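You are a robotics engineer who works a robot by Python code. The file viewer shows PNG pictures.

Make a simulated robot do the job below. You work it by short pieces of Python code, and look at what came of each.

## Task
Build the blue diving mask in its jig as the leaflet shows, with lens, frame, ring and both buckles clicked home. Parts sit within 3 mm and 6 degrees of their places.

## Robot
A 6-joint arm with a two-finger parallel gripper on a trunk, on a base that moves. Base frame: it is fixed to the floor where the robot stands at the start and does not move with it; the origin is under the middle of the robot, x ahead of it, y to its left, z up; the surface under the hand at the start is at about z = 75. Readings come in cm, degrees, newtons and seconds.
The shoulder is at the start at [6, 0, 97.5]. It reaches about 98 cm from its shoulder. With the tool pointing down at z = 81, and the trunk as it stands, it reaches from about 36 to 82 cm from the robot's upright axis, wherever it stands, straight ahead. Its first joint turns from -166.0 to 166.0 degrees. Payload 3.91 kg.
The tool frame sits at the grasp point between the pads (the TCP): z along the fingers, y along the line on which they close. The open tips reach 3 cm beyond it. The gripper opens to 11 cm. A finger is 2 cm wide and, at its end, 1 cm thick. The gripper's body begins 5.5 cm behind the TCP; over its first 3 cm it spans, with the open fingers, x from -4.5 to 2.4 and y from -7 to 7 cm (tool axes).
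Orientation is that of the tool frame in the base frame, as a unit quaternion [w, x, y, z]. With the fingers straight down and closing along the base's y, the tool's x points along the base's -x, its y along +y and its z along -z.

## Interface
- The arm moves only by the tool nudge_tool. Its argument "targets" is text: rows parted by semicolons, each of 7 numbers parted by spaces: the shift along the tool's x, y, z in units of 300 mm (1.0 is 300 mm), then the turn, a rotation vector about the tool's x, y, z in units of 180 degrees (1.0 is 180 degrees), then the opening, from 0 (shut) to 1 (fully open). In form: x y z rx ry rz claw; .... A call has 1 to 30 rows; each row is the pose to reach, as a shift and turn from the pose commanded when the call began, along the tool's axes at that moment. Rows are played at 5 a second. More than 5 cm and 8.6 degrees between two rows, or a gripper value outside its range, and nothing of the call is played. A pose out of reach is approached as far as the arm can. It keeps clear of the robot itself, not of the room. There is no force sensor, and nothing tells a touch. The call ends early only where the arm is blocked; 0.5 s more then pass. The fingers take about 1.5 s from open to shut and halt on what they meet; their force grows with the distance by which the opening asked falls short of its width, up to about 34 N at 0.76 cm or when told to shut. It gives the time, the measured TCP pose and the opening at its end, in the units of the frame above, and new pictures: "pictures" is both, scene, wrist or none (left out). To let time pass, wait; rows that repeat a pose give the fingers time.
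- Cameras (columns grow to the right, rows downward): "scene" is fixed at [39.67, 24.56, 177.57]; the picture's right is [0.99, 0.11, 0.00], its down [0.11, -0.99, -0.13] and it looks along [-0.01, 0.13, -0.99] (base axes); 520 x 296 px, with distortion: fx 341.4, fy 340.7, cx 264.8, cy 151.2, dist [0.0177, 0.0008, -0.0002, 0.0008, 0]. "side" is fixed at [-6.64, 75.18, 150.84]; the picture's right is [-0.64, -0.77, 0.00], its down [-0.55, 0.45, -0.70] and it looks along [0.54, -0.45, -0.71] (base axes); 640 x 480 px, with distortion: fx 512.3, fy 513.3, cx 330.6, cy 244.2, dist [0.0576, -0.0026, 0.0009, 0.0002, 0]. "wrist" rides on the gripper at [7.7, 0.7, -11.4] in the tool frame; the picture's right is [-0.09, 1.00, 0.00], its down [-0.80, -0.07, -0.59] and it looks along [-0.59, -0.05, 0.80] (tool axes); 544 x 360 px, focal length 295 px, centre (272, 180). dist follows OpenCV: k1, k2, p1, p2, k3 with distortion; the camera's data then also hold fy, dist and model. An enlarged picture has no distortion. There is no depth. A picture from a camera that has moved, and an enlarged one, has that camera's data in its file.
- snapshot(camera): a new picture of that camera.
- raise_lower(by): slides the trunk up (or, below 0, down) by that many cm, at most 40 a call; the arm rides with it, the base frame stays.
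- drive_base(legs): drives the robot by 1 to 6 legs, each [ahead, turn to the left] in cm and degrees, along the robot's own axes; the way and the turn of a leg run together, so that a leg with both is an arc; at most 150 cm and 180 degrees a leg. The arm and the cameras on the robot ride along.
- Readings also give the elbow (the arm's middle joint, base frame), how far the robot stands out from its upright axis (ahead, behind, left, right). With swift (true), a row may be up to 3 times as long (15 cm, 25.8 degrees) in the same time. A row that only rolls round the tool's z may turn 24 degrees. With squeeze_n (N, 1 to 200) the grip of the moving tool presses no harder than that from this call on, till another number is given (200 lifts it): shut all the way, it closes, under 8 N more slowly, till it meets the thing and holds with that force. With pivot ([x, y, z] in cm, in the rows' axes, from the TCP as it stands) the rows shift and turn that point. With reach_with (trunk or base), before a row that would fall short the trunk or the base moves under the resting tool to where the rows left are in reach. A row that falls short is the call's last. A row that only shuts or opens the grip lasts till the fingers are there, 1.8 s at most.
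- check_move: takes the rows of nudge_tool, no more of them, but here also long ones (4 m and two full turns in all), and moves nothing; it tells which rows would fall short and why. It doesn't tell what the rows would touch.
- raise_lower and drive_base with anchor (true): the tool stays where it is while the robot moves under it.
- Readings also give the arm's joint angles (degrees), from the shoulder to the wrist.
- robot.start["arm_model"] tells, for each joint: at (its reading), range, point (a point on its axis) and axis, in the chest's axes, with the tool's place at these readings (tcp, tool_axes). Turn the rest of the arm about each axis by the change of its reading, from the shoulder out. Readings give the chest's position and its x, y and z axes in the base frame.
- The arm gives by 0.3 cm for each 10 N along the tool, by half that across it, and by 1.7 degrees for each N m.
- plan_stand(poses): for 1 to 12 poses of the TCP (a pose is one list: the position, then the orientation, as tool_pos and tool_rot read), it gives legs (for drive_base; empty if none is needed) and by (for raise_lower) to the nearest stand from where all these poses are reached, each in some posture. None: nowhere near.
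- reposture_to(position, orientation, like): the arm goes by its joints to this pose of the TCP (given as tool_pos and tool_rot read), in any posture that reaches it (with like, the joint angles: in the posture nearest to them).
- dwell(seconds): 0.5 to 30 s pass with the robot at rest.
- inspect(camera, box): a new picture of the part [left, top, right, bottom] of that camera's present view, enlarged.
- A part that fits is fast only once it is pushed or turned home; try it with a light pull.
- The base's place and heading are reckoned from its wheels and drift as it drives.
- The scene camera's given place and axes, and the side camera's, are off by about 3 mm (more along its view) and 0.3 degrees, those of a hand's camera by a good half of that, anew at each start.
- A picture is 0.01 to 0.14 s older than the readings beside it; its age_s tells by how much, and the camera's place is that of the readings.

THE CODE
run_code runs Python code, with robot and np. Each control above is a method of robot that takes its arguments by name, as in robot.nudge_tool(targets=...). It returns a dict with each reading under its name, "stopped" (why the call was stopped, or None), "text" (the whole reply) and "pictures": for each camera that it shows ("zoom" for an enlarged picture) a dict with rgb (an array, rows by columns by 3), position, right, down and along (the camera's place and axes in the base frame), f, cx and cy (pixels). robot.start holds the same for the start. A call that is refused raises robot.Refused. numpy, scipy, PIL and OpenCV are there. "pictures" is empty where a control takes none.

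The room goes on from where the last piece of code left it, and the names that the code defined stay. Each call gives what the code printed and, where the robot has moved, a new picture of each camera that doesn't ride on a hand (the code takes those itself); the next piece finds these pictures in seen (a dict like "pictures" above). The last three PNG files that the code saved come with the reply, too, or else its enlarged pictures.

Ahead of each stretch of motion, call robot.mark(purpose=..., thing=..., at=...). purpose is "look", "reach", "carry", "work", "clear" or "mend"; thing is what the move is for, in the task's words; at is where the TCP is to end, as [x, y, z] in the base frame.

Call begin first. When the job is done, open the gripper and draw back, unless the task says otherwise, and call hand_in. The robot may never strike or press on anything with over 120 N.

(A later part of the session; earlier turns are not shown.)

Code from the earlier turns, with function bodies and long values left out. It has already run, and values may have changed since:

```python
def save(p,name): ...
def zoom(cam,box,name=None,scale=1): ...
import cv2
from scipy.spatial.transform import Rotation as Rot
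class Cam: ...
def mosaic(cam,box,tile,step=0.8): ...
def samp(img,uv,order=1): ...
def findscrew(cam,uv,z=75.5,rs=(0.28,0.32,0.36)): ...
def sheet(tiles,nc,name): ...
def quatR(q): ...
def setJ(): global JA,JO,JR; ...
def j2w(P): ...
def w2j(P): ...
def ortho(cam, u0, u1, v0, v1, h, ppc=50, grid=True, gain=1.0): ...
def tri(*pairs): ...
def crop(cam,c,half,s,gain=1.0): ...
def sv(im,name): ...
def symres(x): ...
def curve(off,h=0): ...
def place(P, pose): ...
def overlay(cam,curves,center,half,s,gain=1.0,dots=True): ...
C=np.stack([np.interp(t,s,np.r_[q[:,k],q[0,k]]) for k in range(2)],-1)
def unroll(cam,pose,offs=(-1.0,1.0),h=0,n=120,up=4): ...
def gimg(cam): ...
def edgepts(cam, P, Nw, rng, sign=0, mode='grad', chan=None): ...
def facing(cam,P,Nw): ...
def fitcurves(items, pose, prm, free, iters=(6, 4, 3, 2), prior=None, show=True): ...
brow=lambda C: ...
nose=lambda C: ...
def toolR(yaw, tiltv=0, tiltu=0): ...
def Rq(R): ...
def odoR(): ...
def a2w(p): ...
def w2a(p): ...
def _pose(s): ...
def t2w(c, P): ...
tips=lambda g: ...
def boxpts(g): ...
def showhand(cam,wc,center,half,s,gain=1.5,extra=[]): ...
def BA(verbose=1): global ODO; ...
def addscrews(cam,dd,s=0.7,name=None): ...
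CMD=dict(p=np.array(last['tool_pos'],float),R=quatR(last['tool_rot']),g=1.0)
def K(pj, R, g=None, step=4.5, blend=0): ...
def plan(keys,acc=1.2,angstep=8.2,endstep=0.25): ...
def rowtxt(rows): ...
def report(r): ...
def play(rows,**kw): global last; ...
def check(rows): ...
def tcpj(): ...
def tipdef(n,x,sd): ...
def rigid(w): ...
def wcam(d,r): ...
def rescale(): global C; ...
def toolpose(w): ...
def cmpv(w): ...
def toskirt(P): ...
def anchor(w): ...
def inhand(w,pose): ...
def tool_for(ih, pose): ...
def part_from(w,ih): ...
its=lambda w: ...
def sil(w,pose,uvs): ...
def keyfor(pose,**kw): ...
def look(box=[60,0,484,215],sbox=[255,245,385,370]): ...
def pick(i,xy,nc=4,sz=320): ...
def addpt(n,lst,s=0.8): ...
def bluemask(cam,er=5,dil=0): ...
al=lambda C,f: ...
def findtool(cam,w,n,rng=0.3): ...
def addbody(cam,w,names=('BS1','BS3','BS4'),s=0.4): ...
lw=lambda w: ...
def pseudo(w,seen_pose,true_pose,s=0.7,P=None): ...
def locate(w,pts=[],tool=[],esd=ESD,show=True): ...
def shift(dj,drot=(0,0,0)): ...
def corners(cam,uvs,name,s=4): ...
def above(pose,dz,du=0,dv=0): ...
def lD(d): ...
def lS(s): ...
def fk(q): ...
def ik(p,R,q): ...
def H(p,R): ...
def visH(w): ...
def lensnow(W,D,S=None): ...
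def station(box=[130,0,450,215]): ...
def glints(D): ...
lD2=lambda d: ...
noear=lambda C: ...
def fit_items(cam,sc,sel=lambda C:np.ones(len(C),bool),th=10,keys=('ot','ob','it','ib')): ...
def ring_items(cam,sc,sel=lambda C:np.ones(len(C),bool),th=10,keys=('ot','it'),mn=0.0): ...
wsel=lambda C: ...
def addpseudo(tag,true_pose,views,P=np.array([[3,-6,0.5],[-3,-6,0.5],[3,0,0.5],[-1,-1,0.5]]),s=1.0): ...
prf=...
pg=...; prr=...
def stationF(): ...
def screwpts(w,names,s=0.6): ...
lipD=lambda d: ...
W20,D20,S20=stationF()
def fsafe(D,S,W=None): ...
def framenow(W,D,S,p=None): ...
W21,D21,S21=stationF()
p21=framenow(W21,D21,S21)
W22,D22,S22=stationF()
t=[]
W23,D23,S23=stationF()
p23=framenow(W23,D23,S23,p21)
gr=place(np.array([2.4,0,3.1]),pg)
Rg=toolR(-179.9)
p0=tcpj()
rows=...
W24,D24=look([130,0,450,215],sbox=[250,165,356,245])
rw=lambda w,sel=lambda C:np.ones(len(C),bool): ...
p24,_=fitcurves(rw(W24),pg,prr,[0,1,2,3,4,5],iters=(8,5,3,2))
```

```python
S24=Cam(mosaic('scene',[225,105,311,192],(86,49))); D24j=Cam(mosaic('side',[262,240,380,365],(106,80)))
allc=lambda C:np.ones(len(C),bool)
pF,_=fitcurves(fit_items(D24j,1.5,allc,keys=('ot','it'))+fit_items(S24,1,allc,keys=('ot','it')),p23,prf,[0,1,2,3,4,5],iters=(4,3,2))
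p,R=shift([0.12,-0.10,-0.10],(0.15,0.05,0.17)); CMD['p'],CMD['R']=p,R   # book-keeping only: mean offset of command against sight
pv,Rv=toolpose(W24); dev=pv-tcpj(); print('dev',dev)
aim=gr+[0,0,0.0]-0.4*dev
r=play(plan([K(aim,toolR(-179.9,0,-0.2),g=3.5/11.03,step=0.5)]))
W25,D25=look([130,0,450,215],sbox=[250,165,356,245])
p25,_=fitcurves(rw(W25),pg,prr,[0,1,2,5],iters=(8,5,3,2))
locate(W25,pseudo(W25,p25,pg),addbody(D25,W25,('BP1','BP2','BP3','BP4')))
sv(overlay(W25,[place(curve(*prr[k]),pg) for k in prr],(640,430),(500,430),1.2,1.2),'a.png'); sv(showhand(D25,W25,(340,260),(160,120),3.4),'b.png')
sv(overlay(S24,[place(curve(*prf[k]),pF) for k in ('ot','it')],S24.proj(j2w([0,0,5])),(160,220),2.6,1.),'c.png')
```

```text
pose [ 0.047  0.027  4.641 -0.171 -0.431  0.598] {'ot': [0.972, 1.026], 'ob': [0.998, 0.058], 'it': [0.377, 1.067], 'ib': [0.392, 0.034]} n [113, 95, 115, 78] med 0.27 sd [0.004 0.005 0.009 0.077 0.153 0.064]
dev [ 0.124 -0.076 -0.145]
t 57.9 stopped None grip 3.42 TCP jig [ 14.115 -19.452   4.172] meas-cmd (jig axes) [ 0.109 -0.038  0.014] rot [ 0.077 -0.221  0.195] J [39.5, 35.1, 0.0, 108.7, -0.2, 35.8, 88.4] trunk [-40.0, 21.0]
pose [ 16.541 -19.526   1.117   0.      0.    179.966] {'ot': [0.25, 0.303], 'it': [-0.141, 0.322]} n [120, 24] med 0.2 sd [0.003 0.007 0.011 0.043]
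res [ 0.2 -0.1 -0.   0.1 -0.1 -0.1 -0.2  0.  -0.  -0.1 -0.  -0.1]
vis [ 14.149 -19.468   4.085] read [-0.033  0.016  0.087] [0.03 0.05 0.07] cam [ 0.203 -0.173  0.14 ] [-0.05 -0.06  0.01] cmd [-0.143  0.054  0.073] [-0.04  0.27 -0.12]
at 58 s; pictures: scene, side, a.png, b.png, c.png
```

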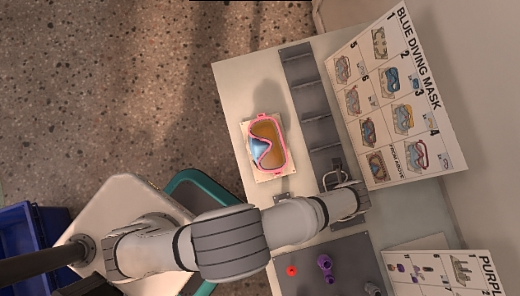

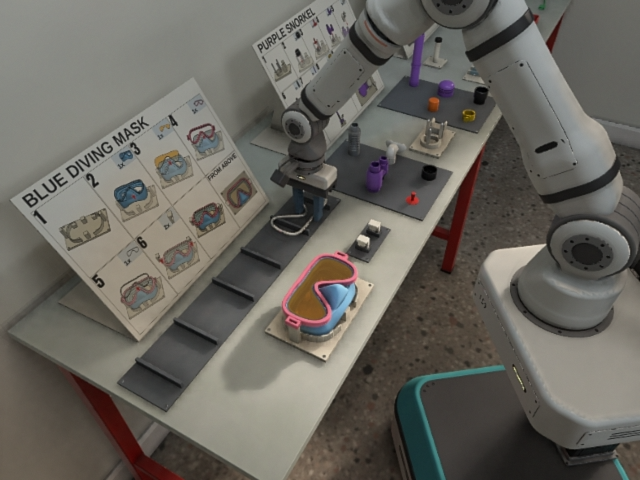

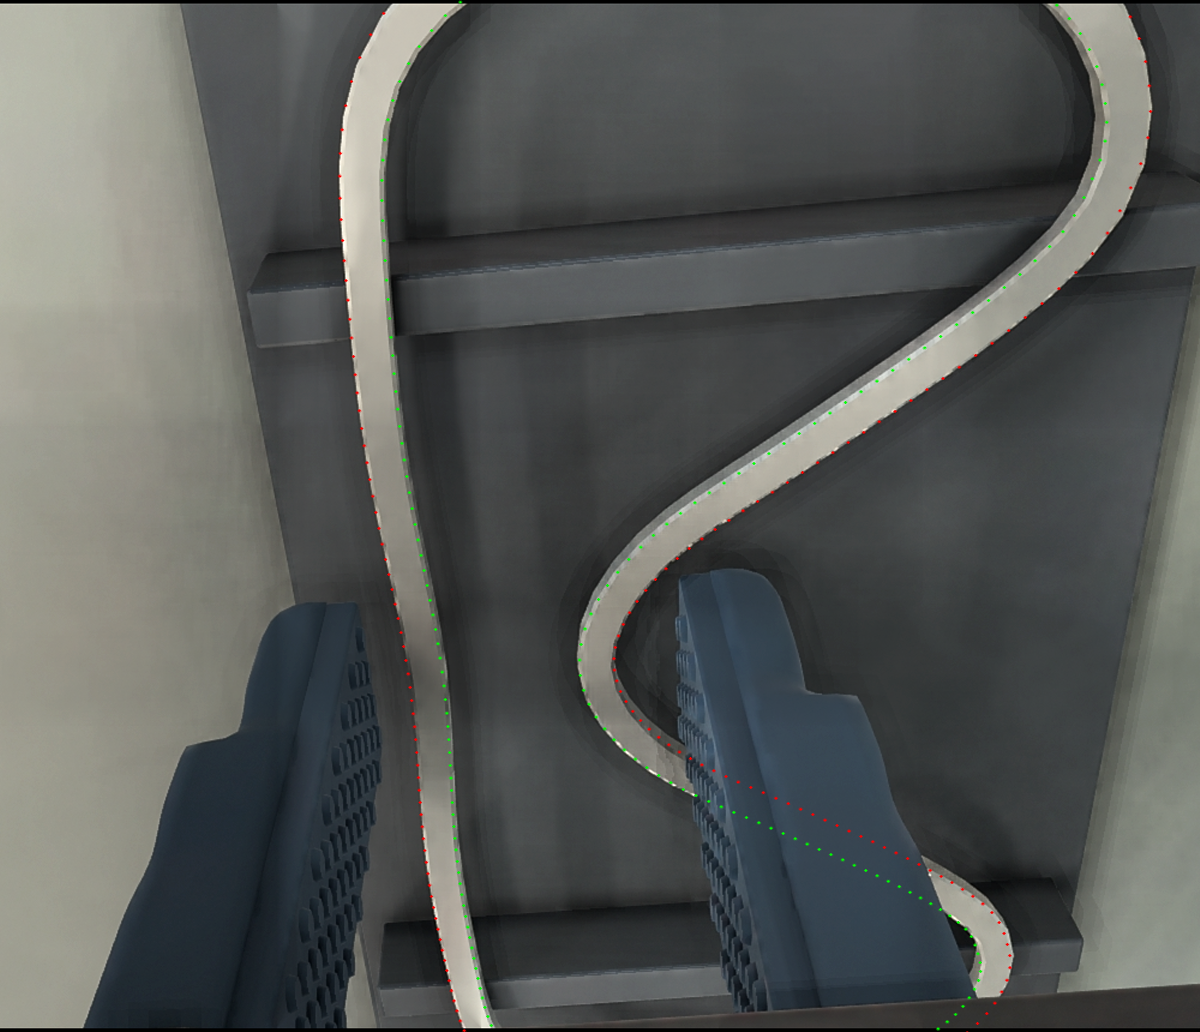

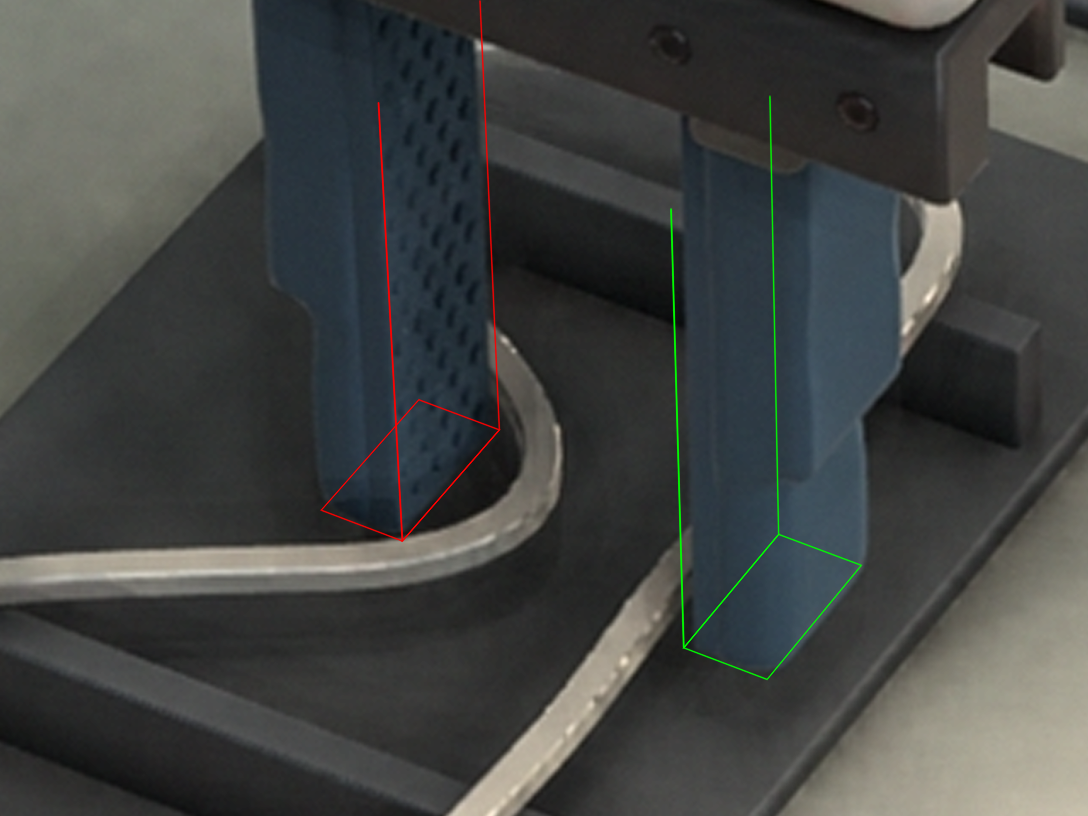

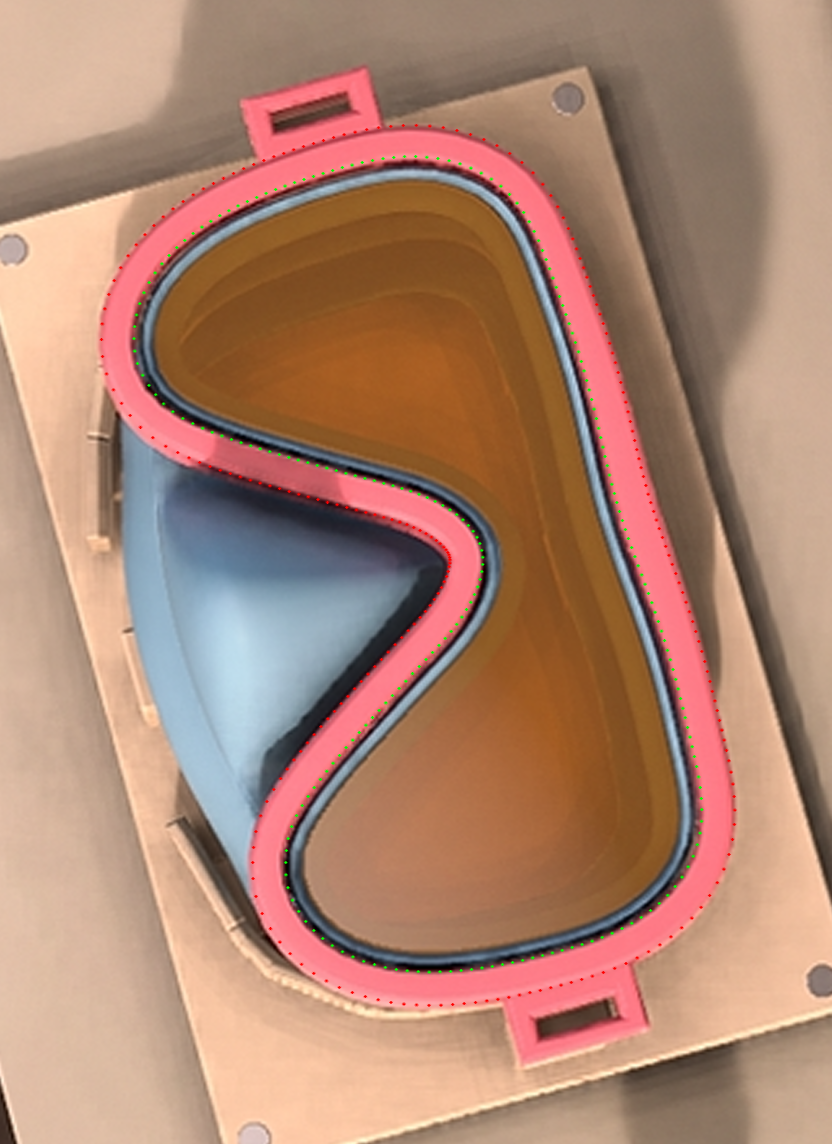

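```python
r=play([(CMD['p'],CMD['R'],0.0)],squeeze_n=9)
W26,D26=look([130,0,450,215],sbox=[250,165,356,245])
rD=lambda d:ring_items(d,1.5,lambda C:C[:,1]<-2.5,th=15)
p26d,_=fitcurves(rD(D26),pg,prr,[0,1,5],iters=(8,5,3,2))
p26,_=fitcurves(rw(W26),p26d,prr,[0,1,2,5],iters=(10,8,5,3,2))
locate(W26,pseudo(W26,p26,p26d),addbody(D26,W26,('BP1','BP2','BP3','BP4')))
ih=inhand(W26,p26d); print(ih)
sv(overlay(W26,[place(curve(*prr[k]),p26d) for k in prr],(640,430),(500,430),1.2,1.2),'a.png'); sv(showhand(D26,W26,(340,260),(160,120),3.4),'b.png')
```

```text
t 58.9 stopped None grip 2.75 TCP jig [ 14.109 -19.417   4.202] meas-cmd (jig axes) [ 0.102 -0.002  0.044] rot [ 0.077 -0.221  0.195] J [39.4, 35.0, 0.0, 108.7, -0.3, 35.9, 88.5] trunk [-40.0, 21.0]
pose [ 16.339 -19.447   1.      0.      0.    179.884] {'ot': [0.25, 0.303], 'it': [-0.141, 0.322]} n [26, 59] med 0.15 sd [0.018 0.005 0.251]
pose [ 16.445 -19.481   1.181   0.      0.    180.222] {'ot': [0.25, 0.303], 'it': [-0.141, 0.322]} n [114, 26] med 0.19 sd [0.003 0.006 0.011 0.043]
res [ 1.1 -0.7 -0.1  0.6 -0.6 -0.2 -0.9  0.1  0.  -0.5  0.1 -0.3 -3.1  0.3  1.   0.5]
vis [ 14.118 -19.469   4.062] read [-0.01   0.052  0.14 ] [-0.05  0.09  0.29] cam [ 0.226 -0.139  0.194] [-0.14 -0.02  0.22] cmd [-0.112  0.054  0.096] [-0.12  0.31  0.09]
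(array([0.026, 2.205, 3.074]), array([[ 0.002, -1.   , -0.001],
       [-1.   , -0.002,  0.005],
       [-0.005,  0.001, -1.   ]]))
at 59 s; pictures: scene, side, a.png, b.png
```

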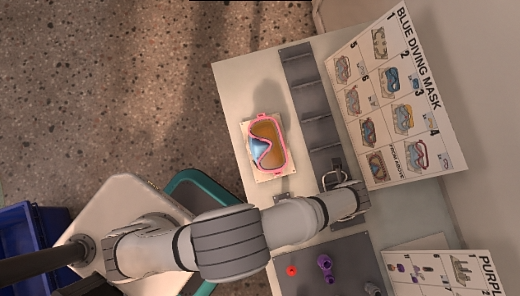

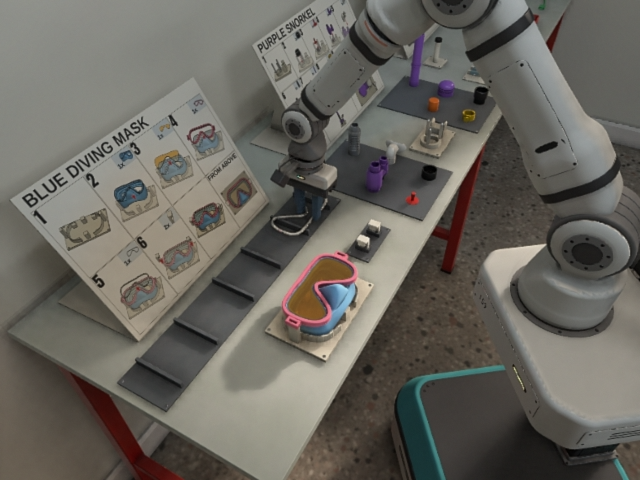

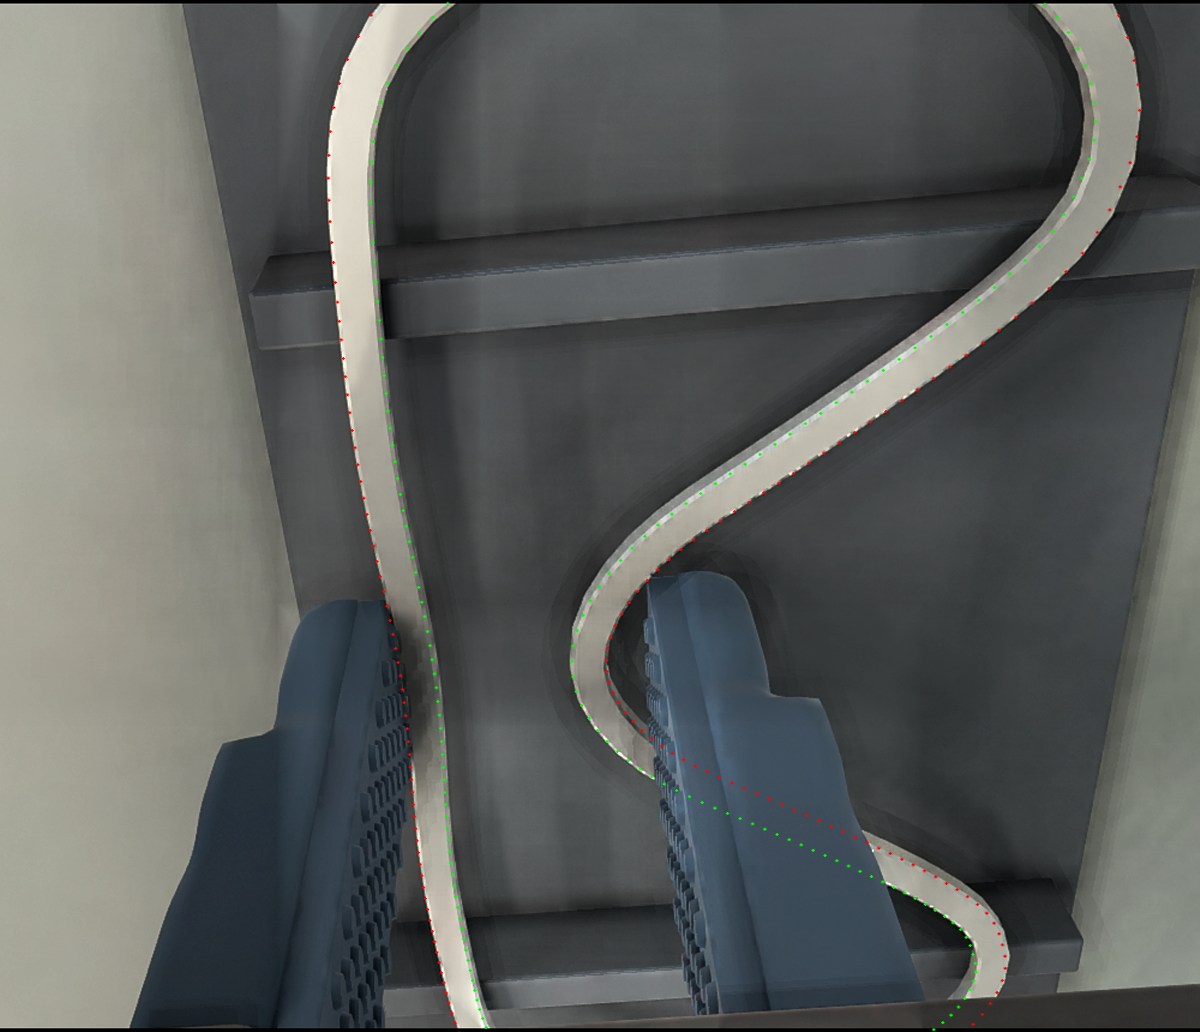

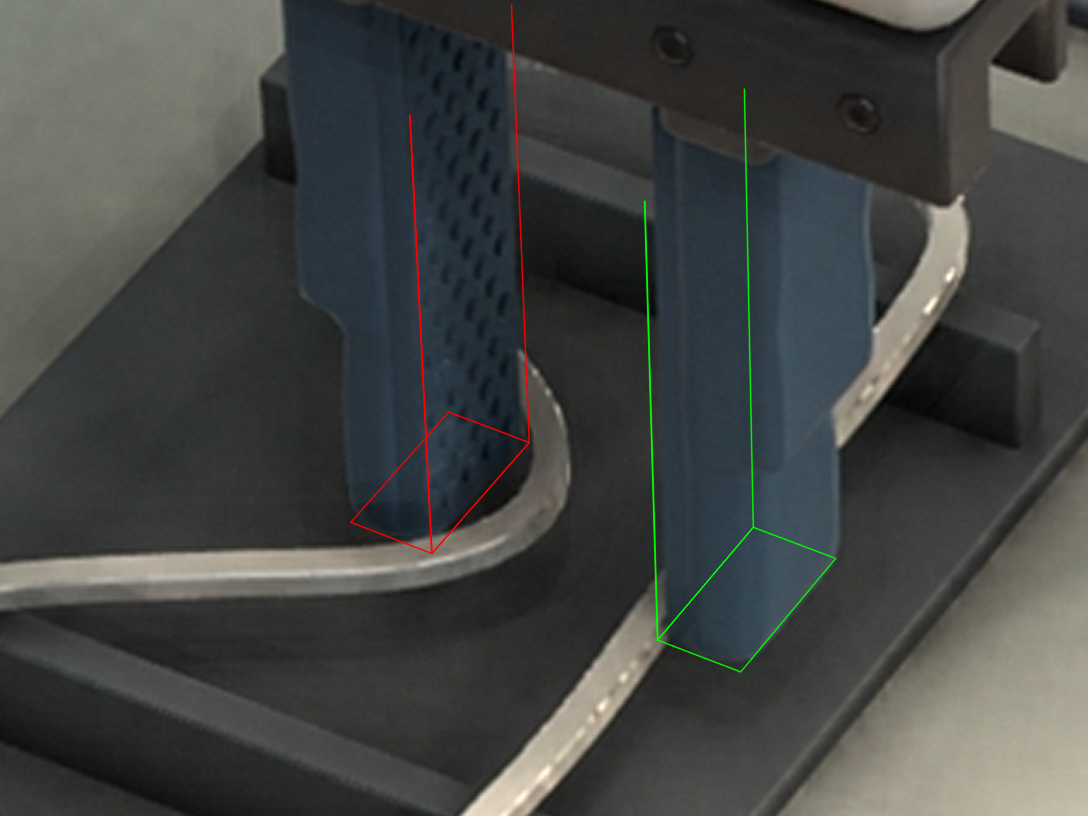

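```python
seatR=above(pF,0.84); seatR[3]=-0.25
ihw=inhand(W26,p26d)
robot.mark(purpose='carry',thing='ring',at=[float(a) for a in keyfor(seatR)['p']])
p0=tcpj()
rows=plan([K(p0+[0,0,1.2],odoR()@CMD['R'],g=0,step=0.8),K(p0+[-1,1.5,5.5],toolR(-158),g=0,blend=2.5),K([8,-10,12.3],toolR(-90),g=0,blend=4),keyfor(above(seatR,3.6),blend=1.5),keyfor(above(seatR,0.8),step=0.9)])
print(len(rows)); check(rows[:22])
worst=[]
for p,R,g in rows:
    Rt=JR.T@odoR()@R; P=curve(0.3,0); Q=(P@ih[1].T+ih[0])@Rt.T+w2j(a2w(p)); worst.append([Q[:,1].max(),Q[:,2].min(),Q[:,0].min()])
print(np.round(worst,1).T)
assert len(rows)<=30
r=play(rows)
W27,D27,S27=station()
sv(W27.rgb,'a.png'); sv(cv2.resize(D27.rgb,None,fx=1.5,fy=1.5,interpolation=cv2.INTER_CUBIC),'b.png'); sv(cv2.resize(S27.rgb,None,fx=2,fy=2,interpolation=cv2.INTER_CUBIC),'c.png')
```

```text
29
22 rows; every row is in reach
[[-12.  -11.9 -11.6 -11.  -10.   -9.   -8.1  -7.2  -6.3  -5.6  -5.   -4.5  -4.2  -3.6  -2.1  -0.6   0.7   1.9   3.    4.    4.8   5.6   6.2   6.8
    7.    7.1   7.4   7.4   7.4]
 [  1.8   2.4   3.1   4.3   5.6   6.5   7.    7.4   7.7   8.    8.3   8.6   8.8   8.9   9.    9.1   9.1   9.1   9.1   9.1   9.1   9.1   9.1   9.
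    8.8   8.6   7.8   6.9   6.2]
 [ 12.4  12.3  11.9  11.1  10.    8.8   7.6   6.4   5.2   4.1   3.1   2.1   1.3   0.5  -0.4  -1.2  -1.9  -2.5  -3.1  -3.5  -3.7  -3.9  -4.   -3.9
   -3.7  -3.7  -3.8  -3.8  -3.8]]
t 65.1 stopped None grip 2.75 TCP jig [2.149 0.285 9.332] meas-cmd (jig axes) [-0.083  0.189 -0.027] rot [ 0.046 -0.103  0.147] J [13.0, 21.8, 0.0, 122.2, -0.3, 35.9, -65.6] trunk [-40.0, 21.0]
at 65 s; pictures: scene, side, a.png, b.png, c.png
```

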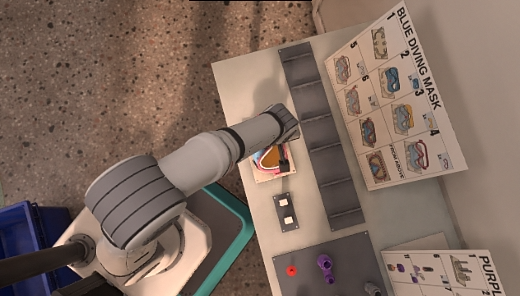

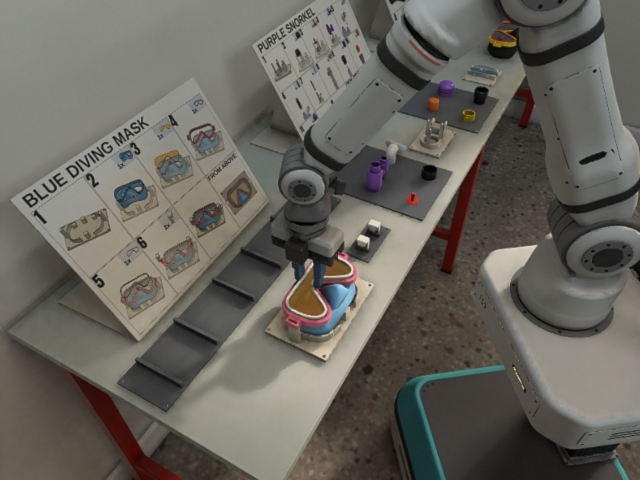

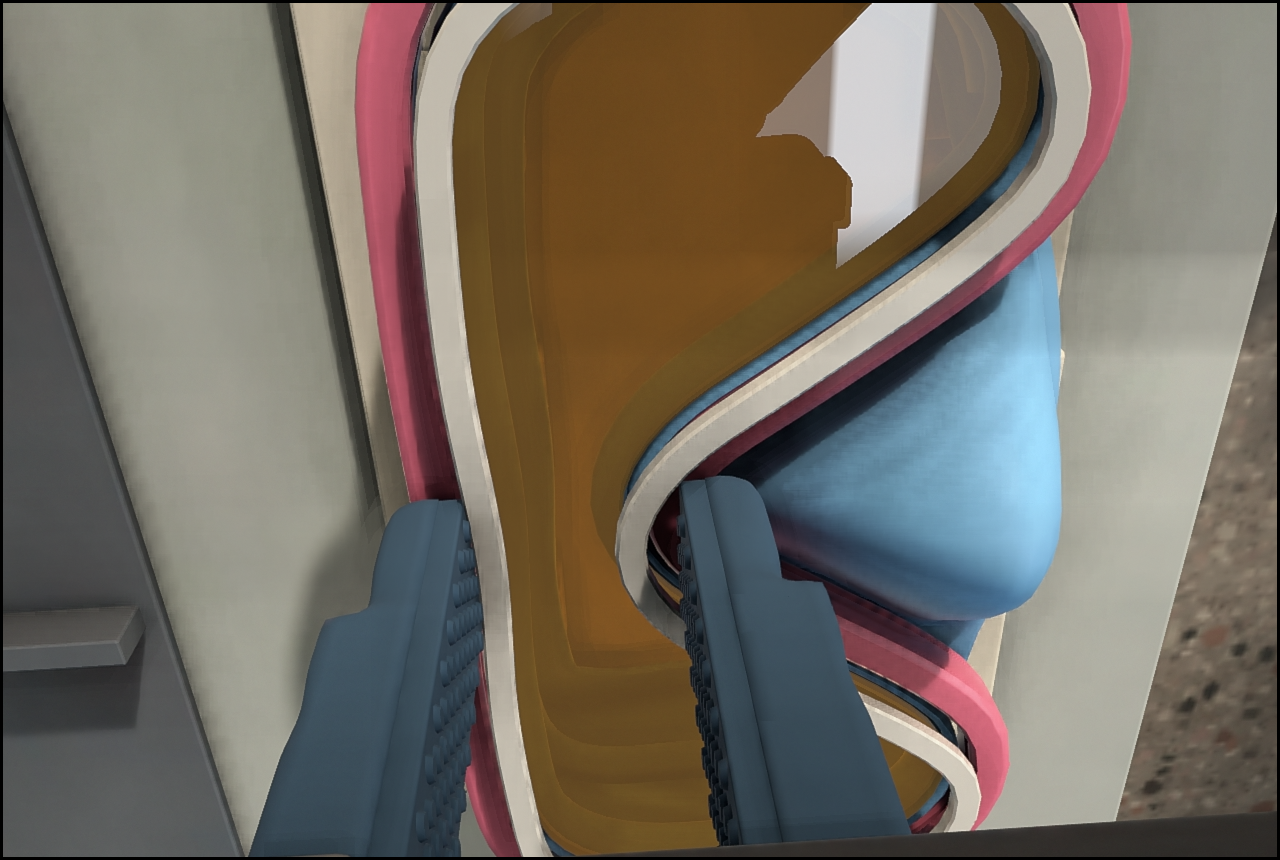

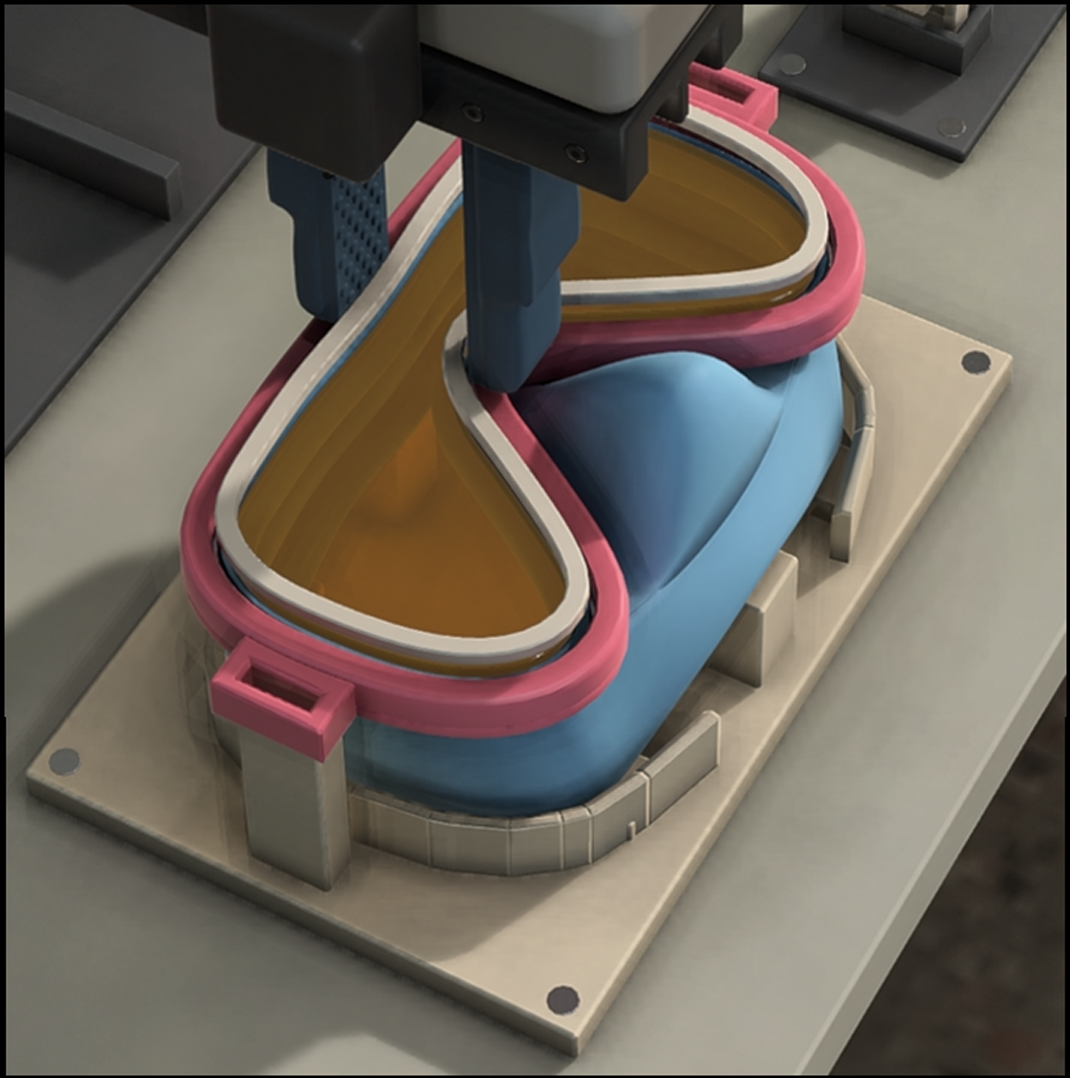

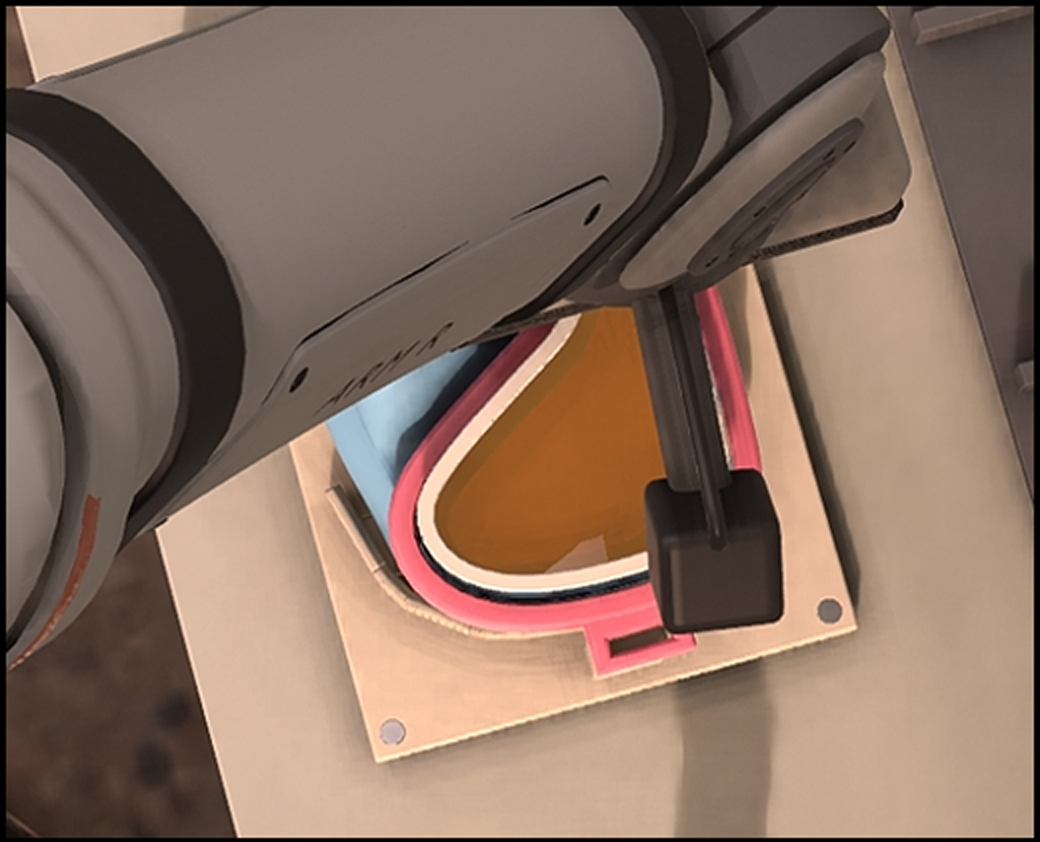

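```python
GR=(0,1,0.3)
def ritems(cam,sc,sel,keys=('ot','it')):
    it={'ot':(cam,'ot',lambda C,f:(f<0)&sel(C),dict(chan=tuple(-np.array(GR)),sc=sc,th=15)),'it':(cam,'it',lambda C,f:(f>0)&sel(C),dict(chan=GR,sc=sc,th=15))}
    return [it[k] for k in keys]
def ringnow(W,D,S,p=None,held=True):
    fw=[(W,'ot',lambda C,f:(f<-0.03)&noear(C)&(((C[:,1]<-1.5)&(C[:,0]>2.5))|((C[:,0]<-2.5)&(np.abs(C[:,1])>3.5))),dict(chan=(-1,1,0),sc=2.5,th=15))]
    pw_,_=fitcurves(fw,pF,prf,[0,1,5],iters=(8,5,3,2))
    locate(W,pseudo(W,pw_,pF,s=1.0),addbody(D,W))
    if p is None: p=part_from(W,ih)
    print('pred',p)
    it=ritems(D,1.5,lambda C:(C[:,1]>2)|((C[:,1]<-3)&(C[:,0]<0)))+ritems(S,1,lambda C:(C[:,1]<-2)&(C[:,0]<0.8))+ritems(W,2.5,lambda C:(C[:,1]<-1.2)|(C[:,0]>2.5))
    return fitcurves(it,p,prr,[0,1,2,3,4,5],iters=(6,4,3,2))[0]
p27=ringnow(W27,D27,S27); print('seat',seatR)
cv_=[place(curve(*prr[k]),p27) for k in ('ot','it')]+[place(curve(*prf['ot']),pF)]
sv(overlay(D27,cv_,D27.proj(j2w([0,0,5.5])),(250,240),2.2,1.2),'a.png')
sv(overlay(W27,cv_,(750,430),(420,430),1.3,1.2),'b.png')
```

```text
pose [ 0.001  0.123  4.641 -0.171 -0.431  1.021] {'ot': [0.972, 1.026], 'ob': [0.998, 0.058], 'it': [0.377, 1.067], 'ib': [0.392, 0.034]} n [44] med 0.32 sd [0.011 0.026 0.136]
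res [-0.4 -2.1  1.6 -0.8 -1.5  1.2 -0.2  2.1 -0.8  0.   0.1 -0.3  2.7  0.5 -1.8 -9.6]
vis [2.198 0.148 9.255] read [-0.049  0.137  0.077] [0.08 0.11 0.32] cam [-0.009  0.005  0.044] [0.19 0.06 0.24] cmd [ 0.034 -0.052  0.105] [0.04 0.21 0.17]
pred [ 0.012  0.09   6.168 -0.292 -0.643  0.428]
pose [-0.002  0.112  6.111 -0.272 -0.531  0.558] {'ot': [0.25, 0.303], 'it': [-0.141, 0.322]} n [69, 66, 26, 30, 104, 4] med 0.28 sd [0.004 0.006 0.01  0.085 0.251 0.073]
seat [ 0.04   0.029  5.481 -0.25  -0.431  0.598]
at 65 s; pictures: a.png, b.png
```

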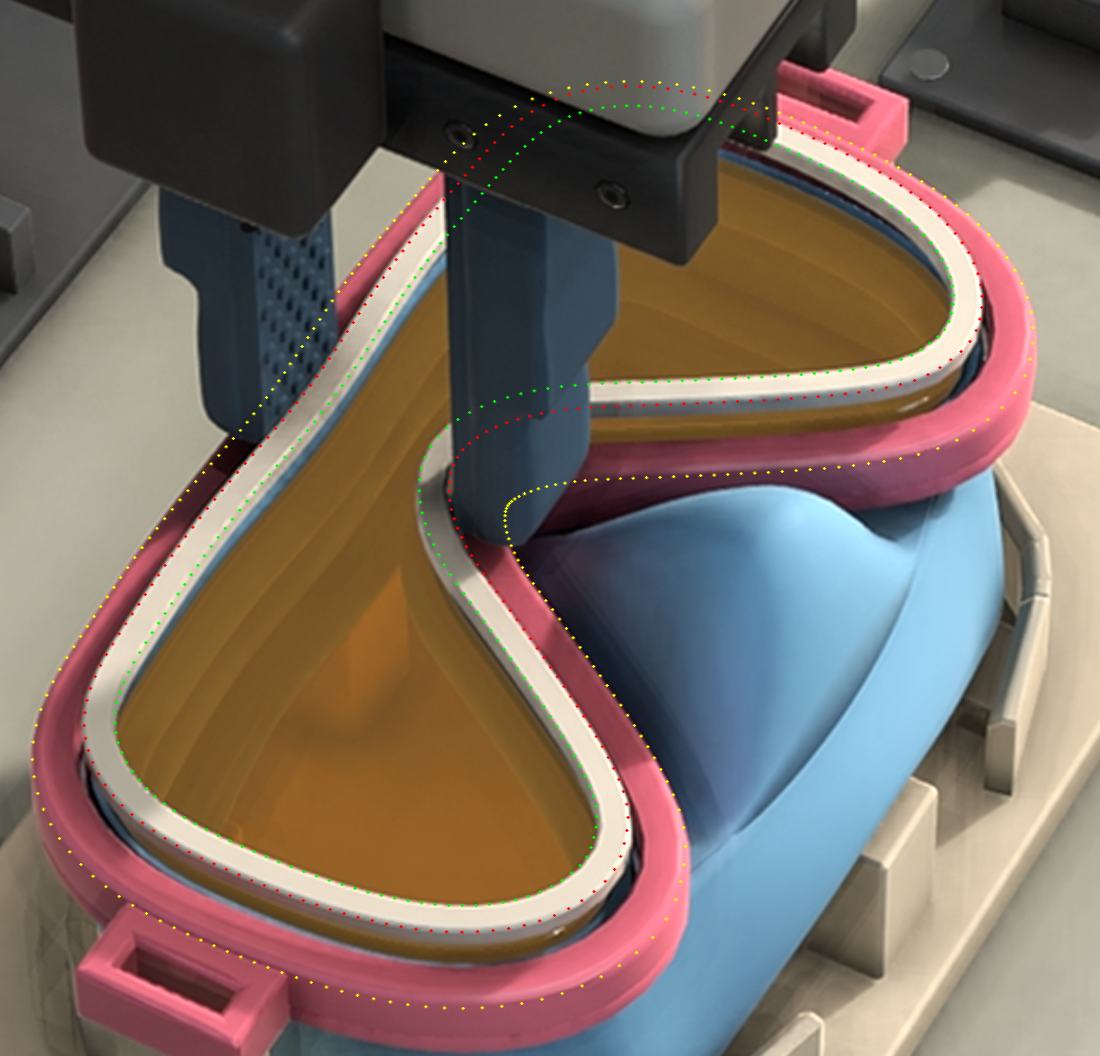

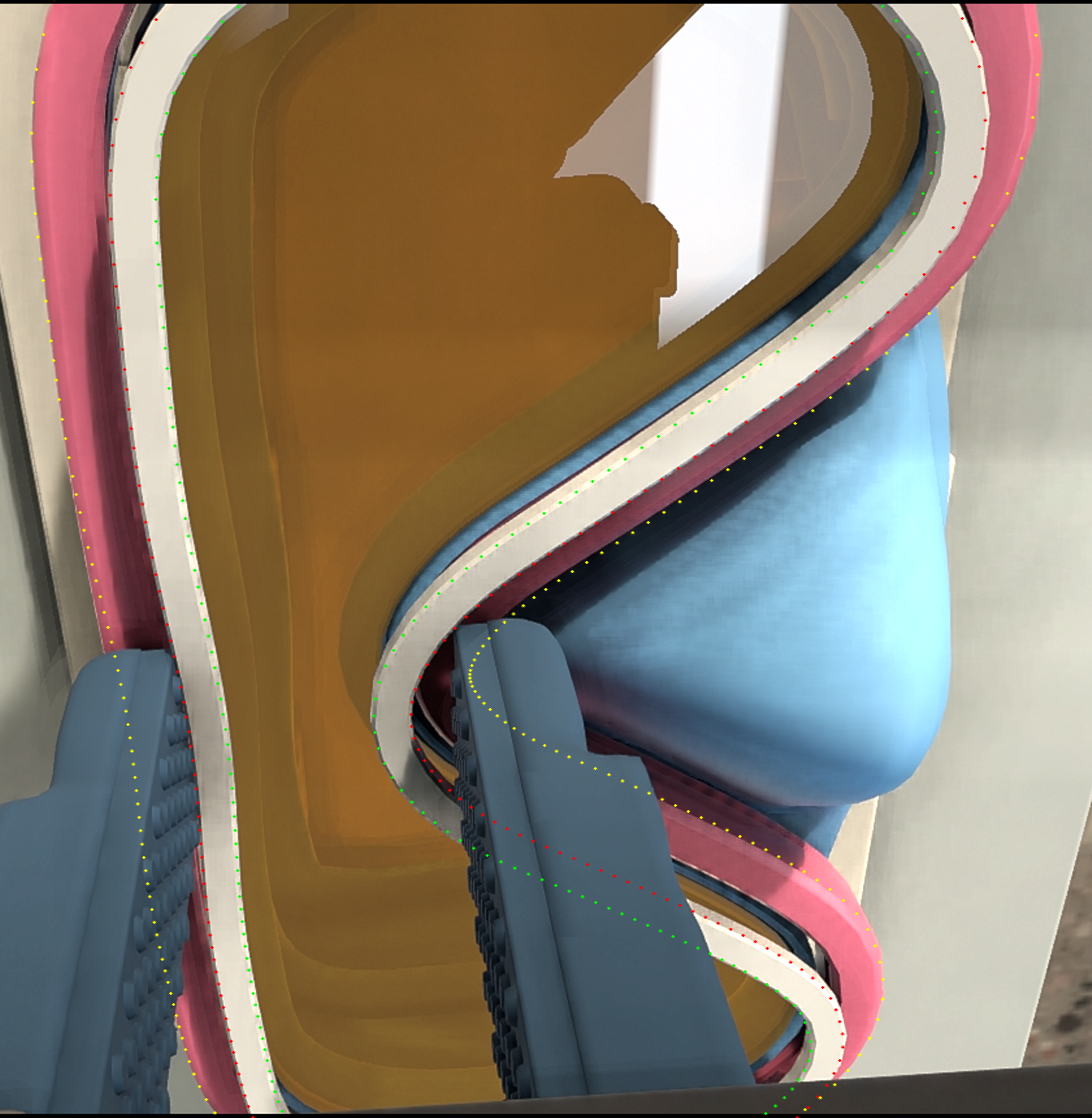

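```python
r=play([shift([0.035,-0.07,-d])+(0.0,) for d in (0.12,0.3,0.45,0.56)])
W28,D28,S28=station()
pp=p27+[0.035,-0.07,-0.5,0,0,0]
def ringfix(D,S,p,sel=lambda C:(C[:,1]>2)|((C[:,1]<-3)&(C[:,0]<0)),selS=lambda C:(C[:,1]<-2)&(C[:,0]<0.8),free=[0,1,2,3,5]):
    return fitcurves(ritems(D,1.5,sel)+ritems(S,1,selS),p,prr,free,iters=(5,4,3,2))[0]
ringfix(D27,S27,p27)
p28=ringfix(D28,S28,pp); print('seat',seatR)
sv(overlay(D28,[],D28.proj(j2w([0,0,5.5])),(250,240),2.2,1.2),'a.png')
sv(overlay(W28,[],(750,430),(420,430),1.3,1.2),'b.png')
sv(overlay(S28,[],S28.proj(j2w([0,-4,5])),(130,100),4,1.),'c.png')
```

```text
t 66.0 stopped None grip 2.75 TCP jig [2.249 0.135 8.822] meas-cmd (jig axes) [-0.018  0.11   0.023] rot [ 0.046 -0.103  0.147] J [13.1, 22.3, 0.0, 122.4, -0.3, 35.2, -65.7] trunk [-40.0, 21.0]
pose [ 0.003  0.124  6.13  -0.261 -0.531  0.637] {'ot': [0.25, 0.303], 'it': [-0.141, 0.322]} n [69, 66, 26, 30] med 0.17 sd [0.004 0.004 0.007 0.049 0.049]
pose [ 0.011  0.045  5.715 -0.238 -0.531  0.627] {'ot': [0.25, 0.303], 'it': [-0.141, 0.322]} n [69, 66, 26, 30] med 0.17 sd [0.004 0.005 0.008 0.049 0.052]
seat [ 0.04   0.029  5.481 -0.25  -0.431  0.598]
at 66 s; pictures: scene, side, a.png, b.png, c.png
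```

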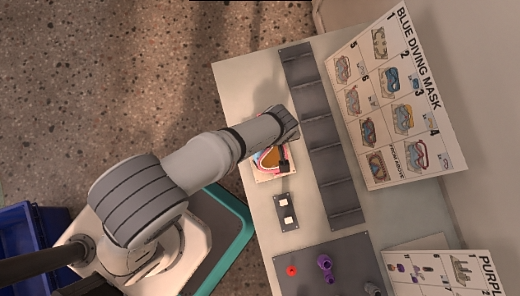

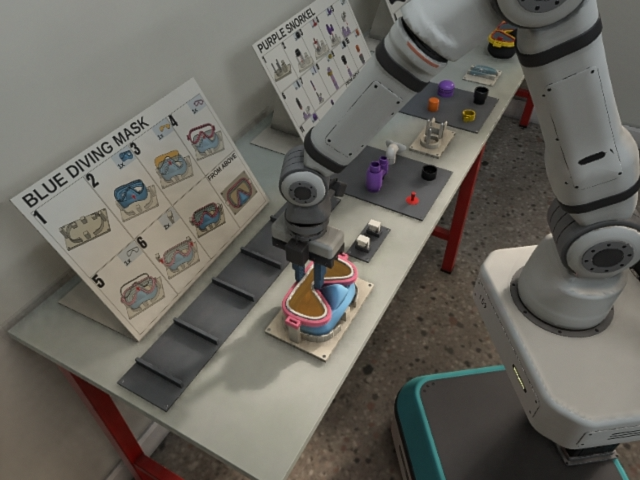

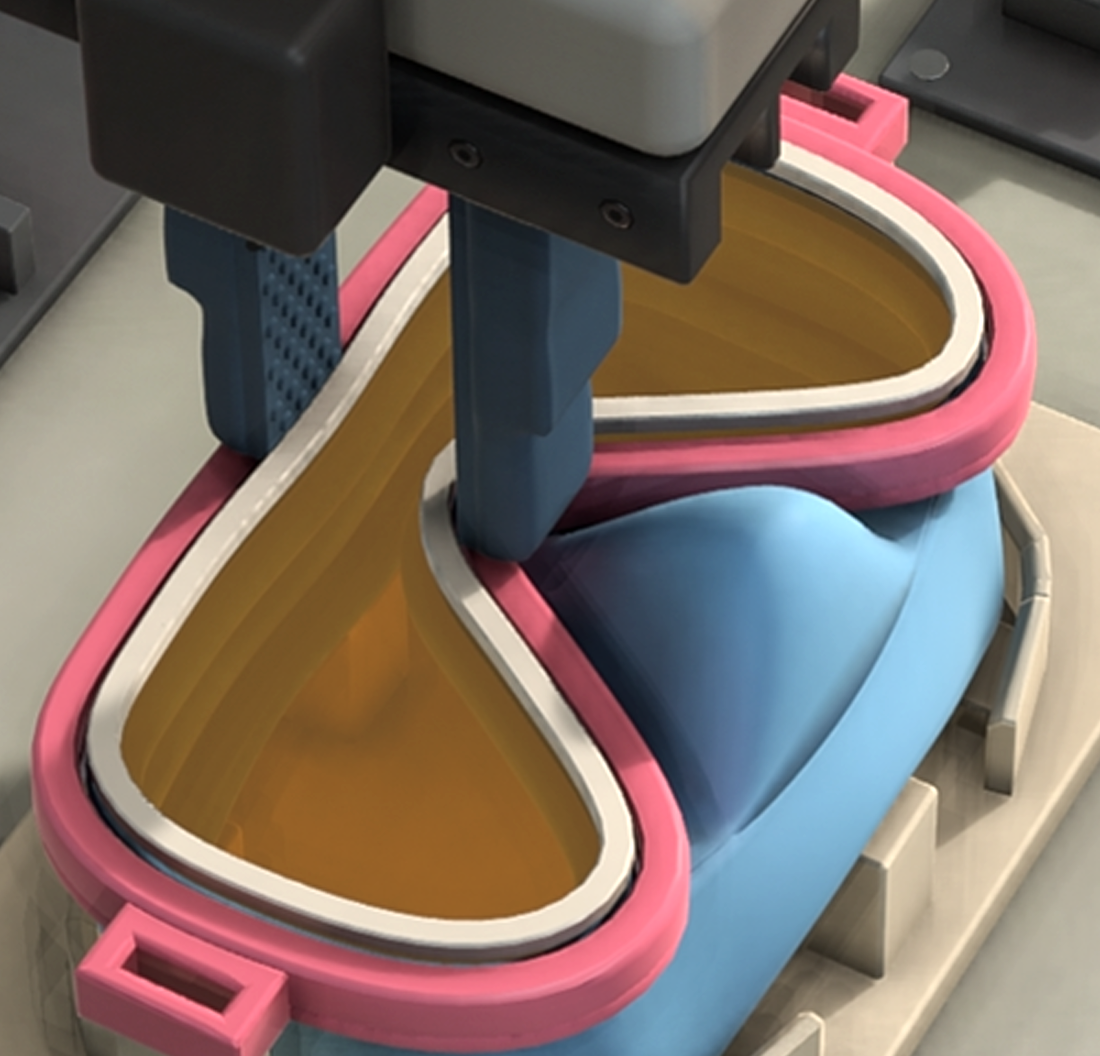

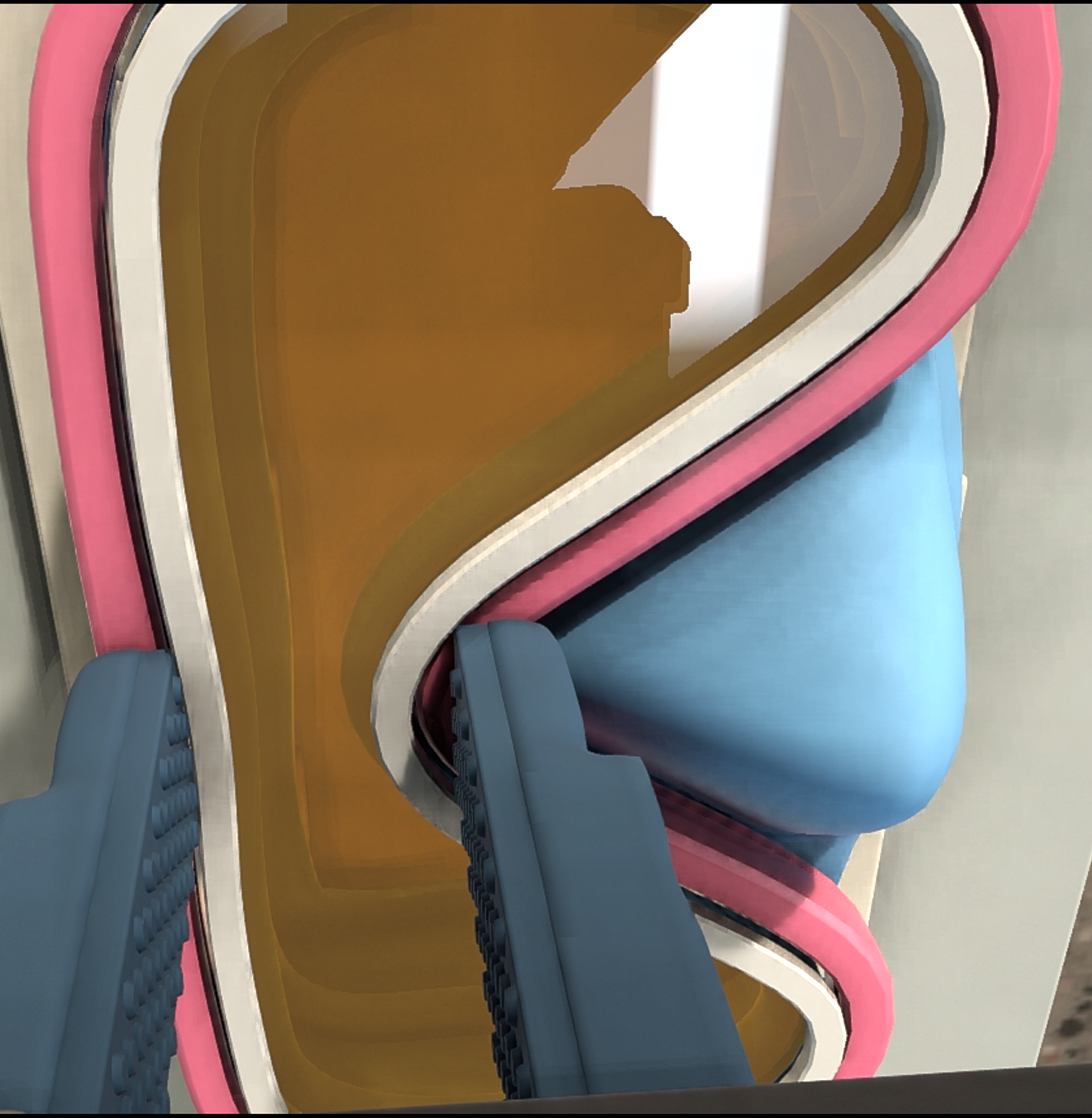

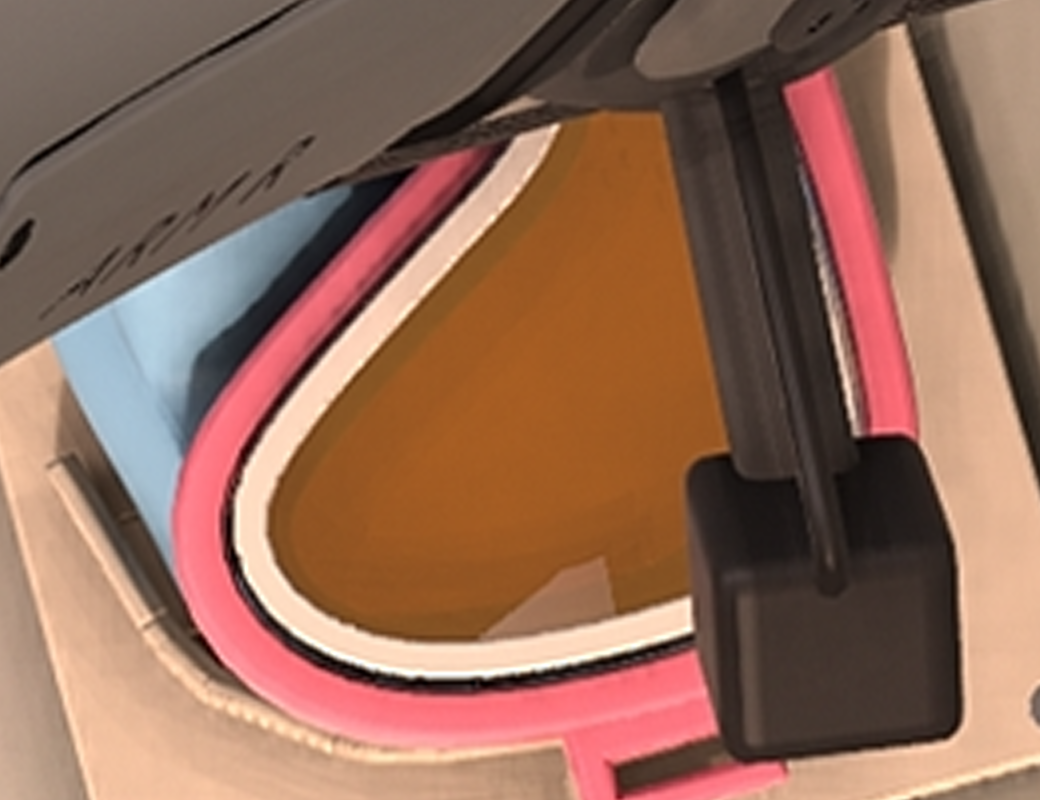

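```python
print('centroid',C.mean(0))
p,R=shift([0.01,0,-0.12])
r=play([(p,R,0.0),(p,R,0.0),(p,R,3.4/11.03)],squeeze_n=9)
W29,D29,S29=station()
p29=ringfix(D29,S29,p28,free=[0,1,2,3,4,5]); p29=ringfix(D29,S29,p28); print('seat',seatR)
sv(overlay(D29,[],D29.proj(j2w([0,0,5.5])),(250,240),2.2,1.2),'a.png')
sv(overlay(W29,[],(750,430),(420,430),1.3,1.2),'b.png')
```

```text
centroid [0.486 0.   ]
t 67.3 stopped None grip 3.39 TCP jig [2.321 0.073 8.822] meas-cmd (jig axes) [0.044 0.047 0.143] rot [ 0.14  -0.037  0.147] J [13.1, 22.4, 0.0, 122.2, -0.2, 35.2, -65.8] trunk [-40.0, 21.0]
pose [ 0.018  0.027  5.624 -0.039 -0.299  0.662] {'ot': [0.25, 0.303], 'it': [-0.141, 0.322]} n [69, 66, 26, 30] med 0.18 sd [0.004 0.005 0.008 0.055 0.151 0.058]
pose [ 0.017  0.026  5.628 -0.055 -0.531  0.684] {'ot': [0.25, 0.303], 'it': [-0.141, 0.322]} n [69, 66, 26, 30] med 0.18 sd [0.004 0.005 0.008 0.058 0.053]
seat [ 0.04   0.029  5.481 -0.25  -0.431  0.598]
at 67 s; pictures: scene, side, a.png, b.png
```

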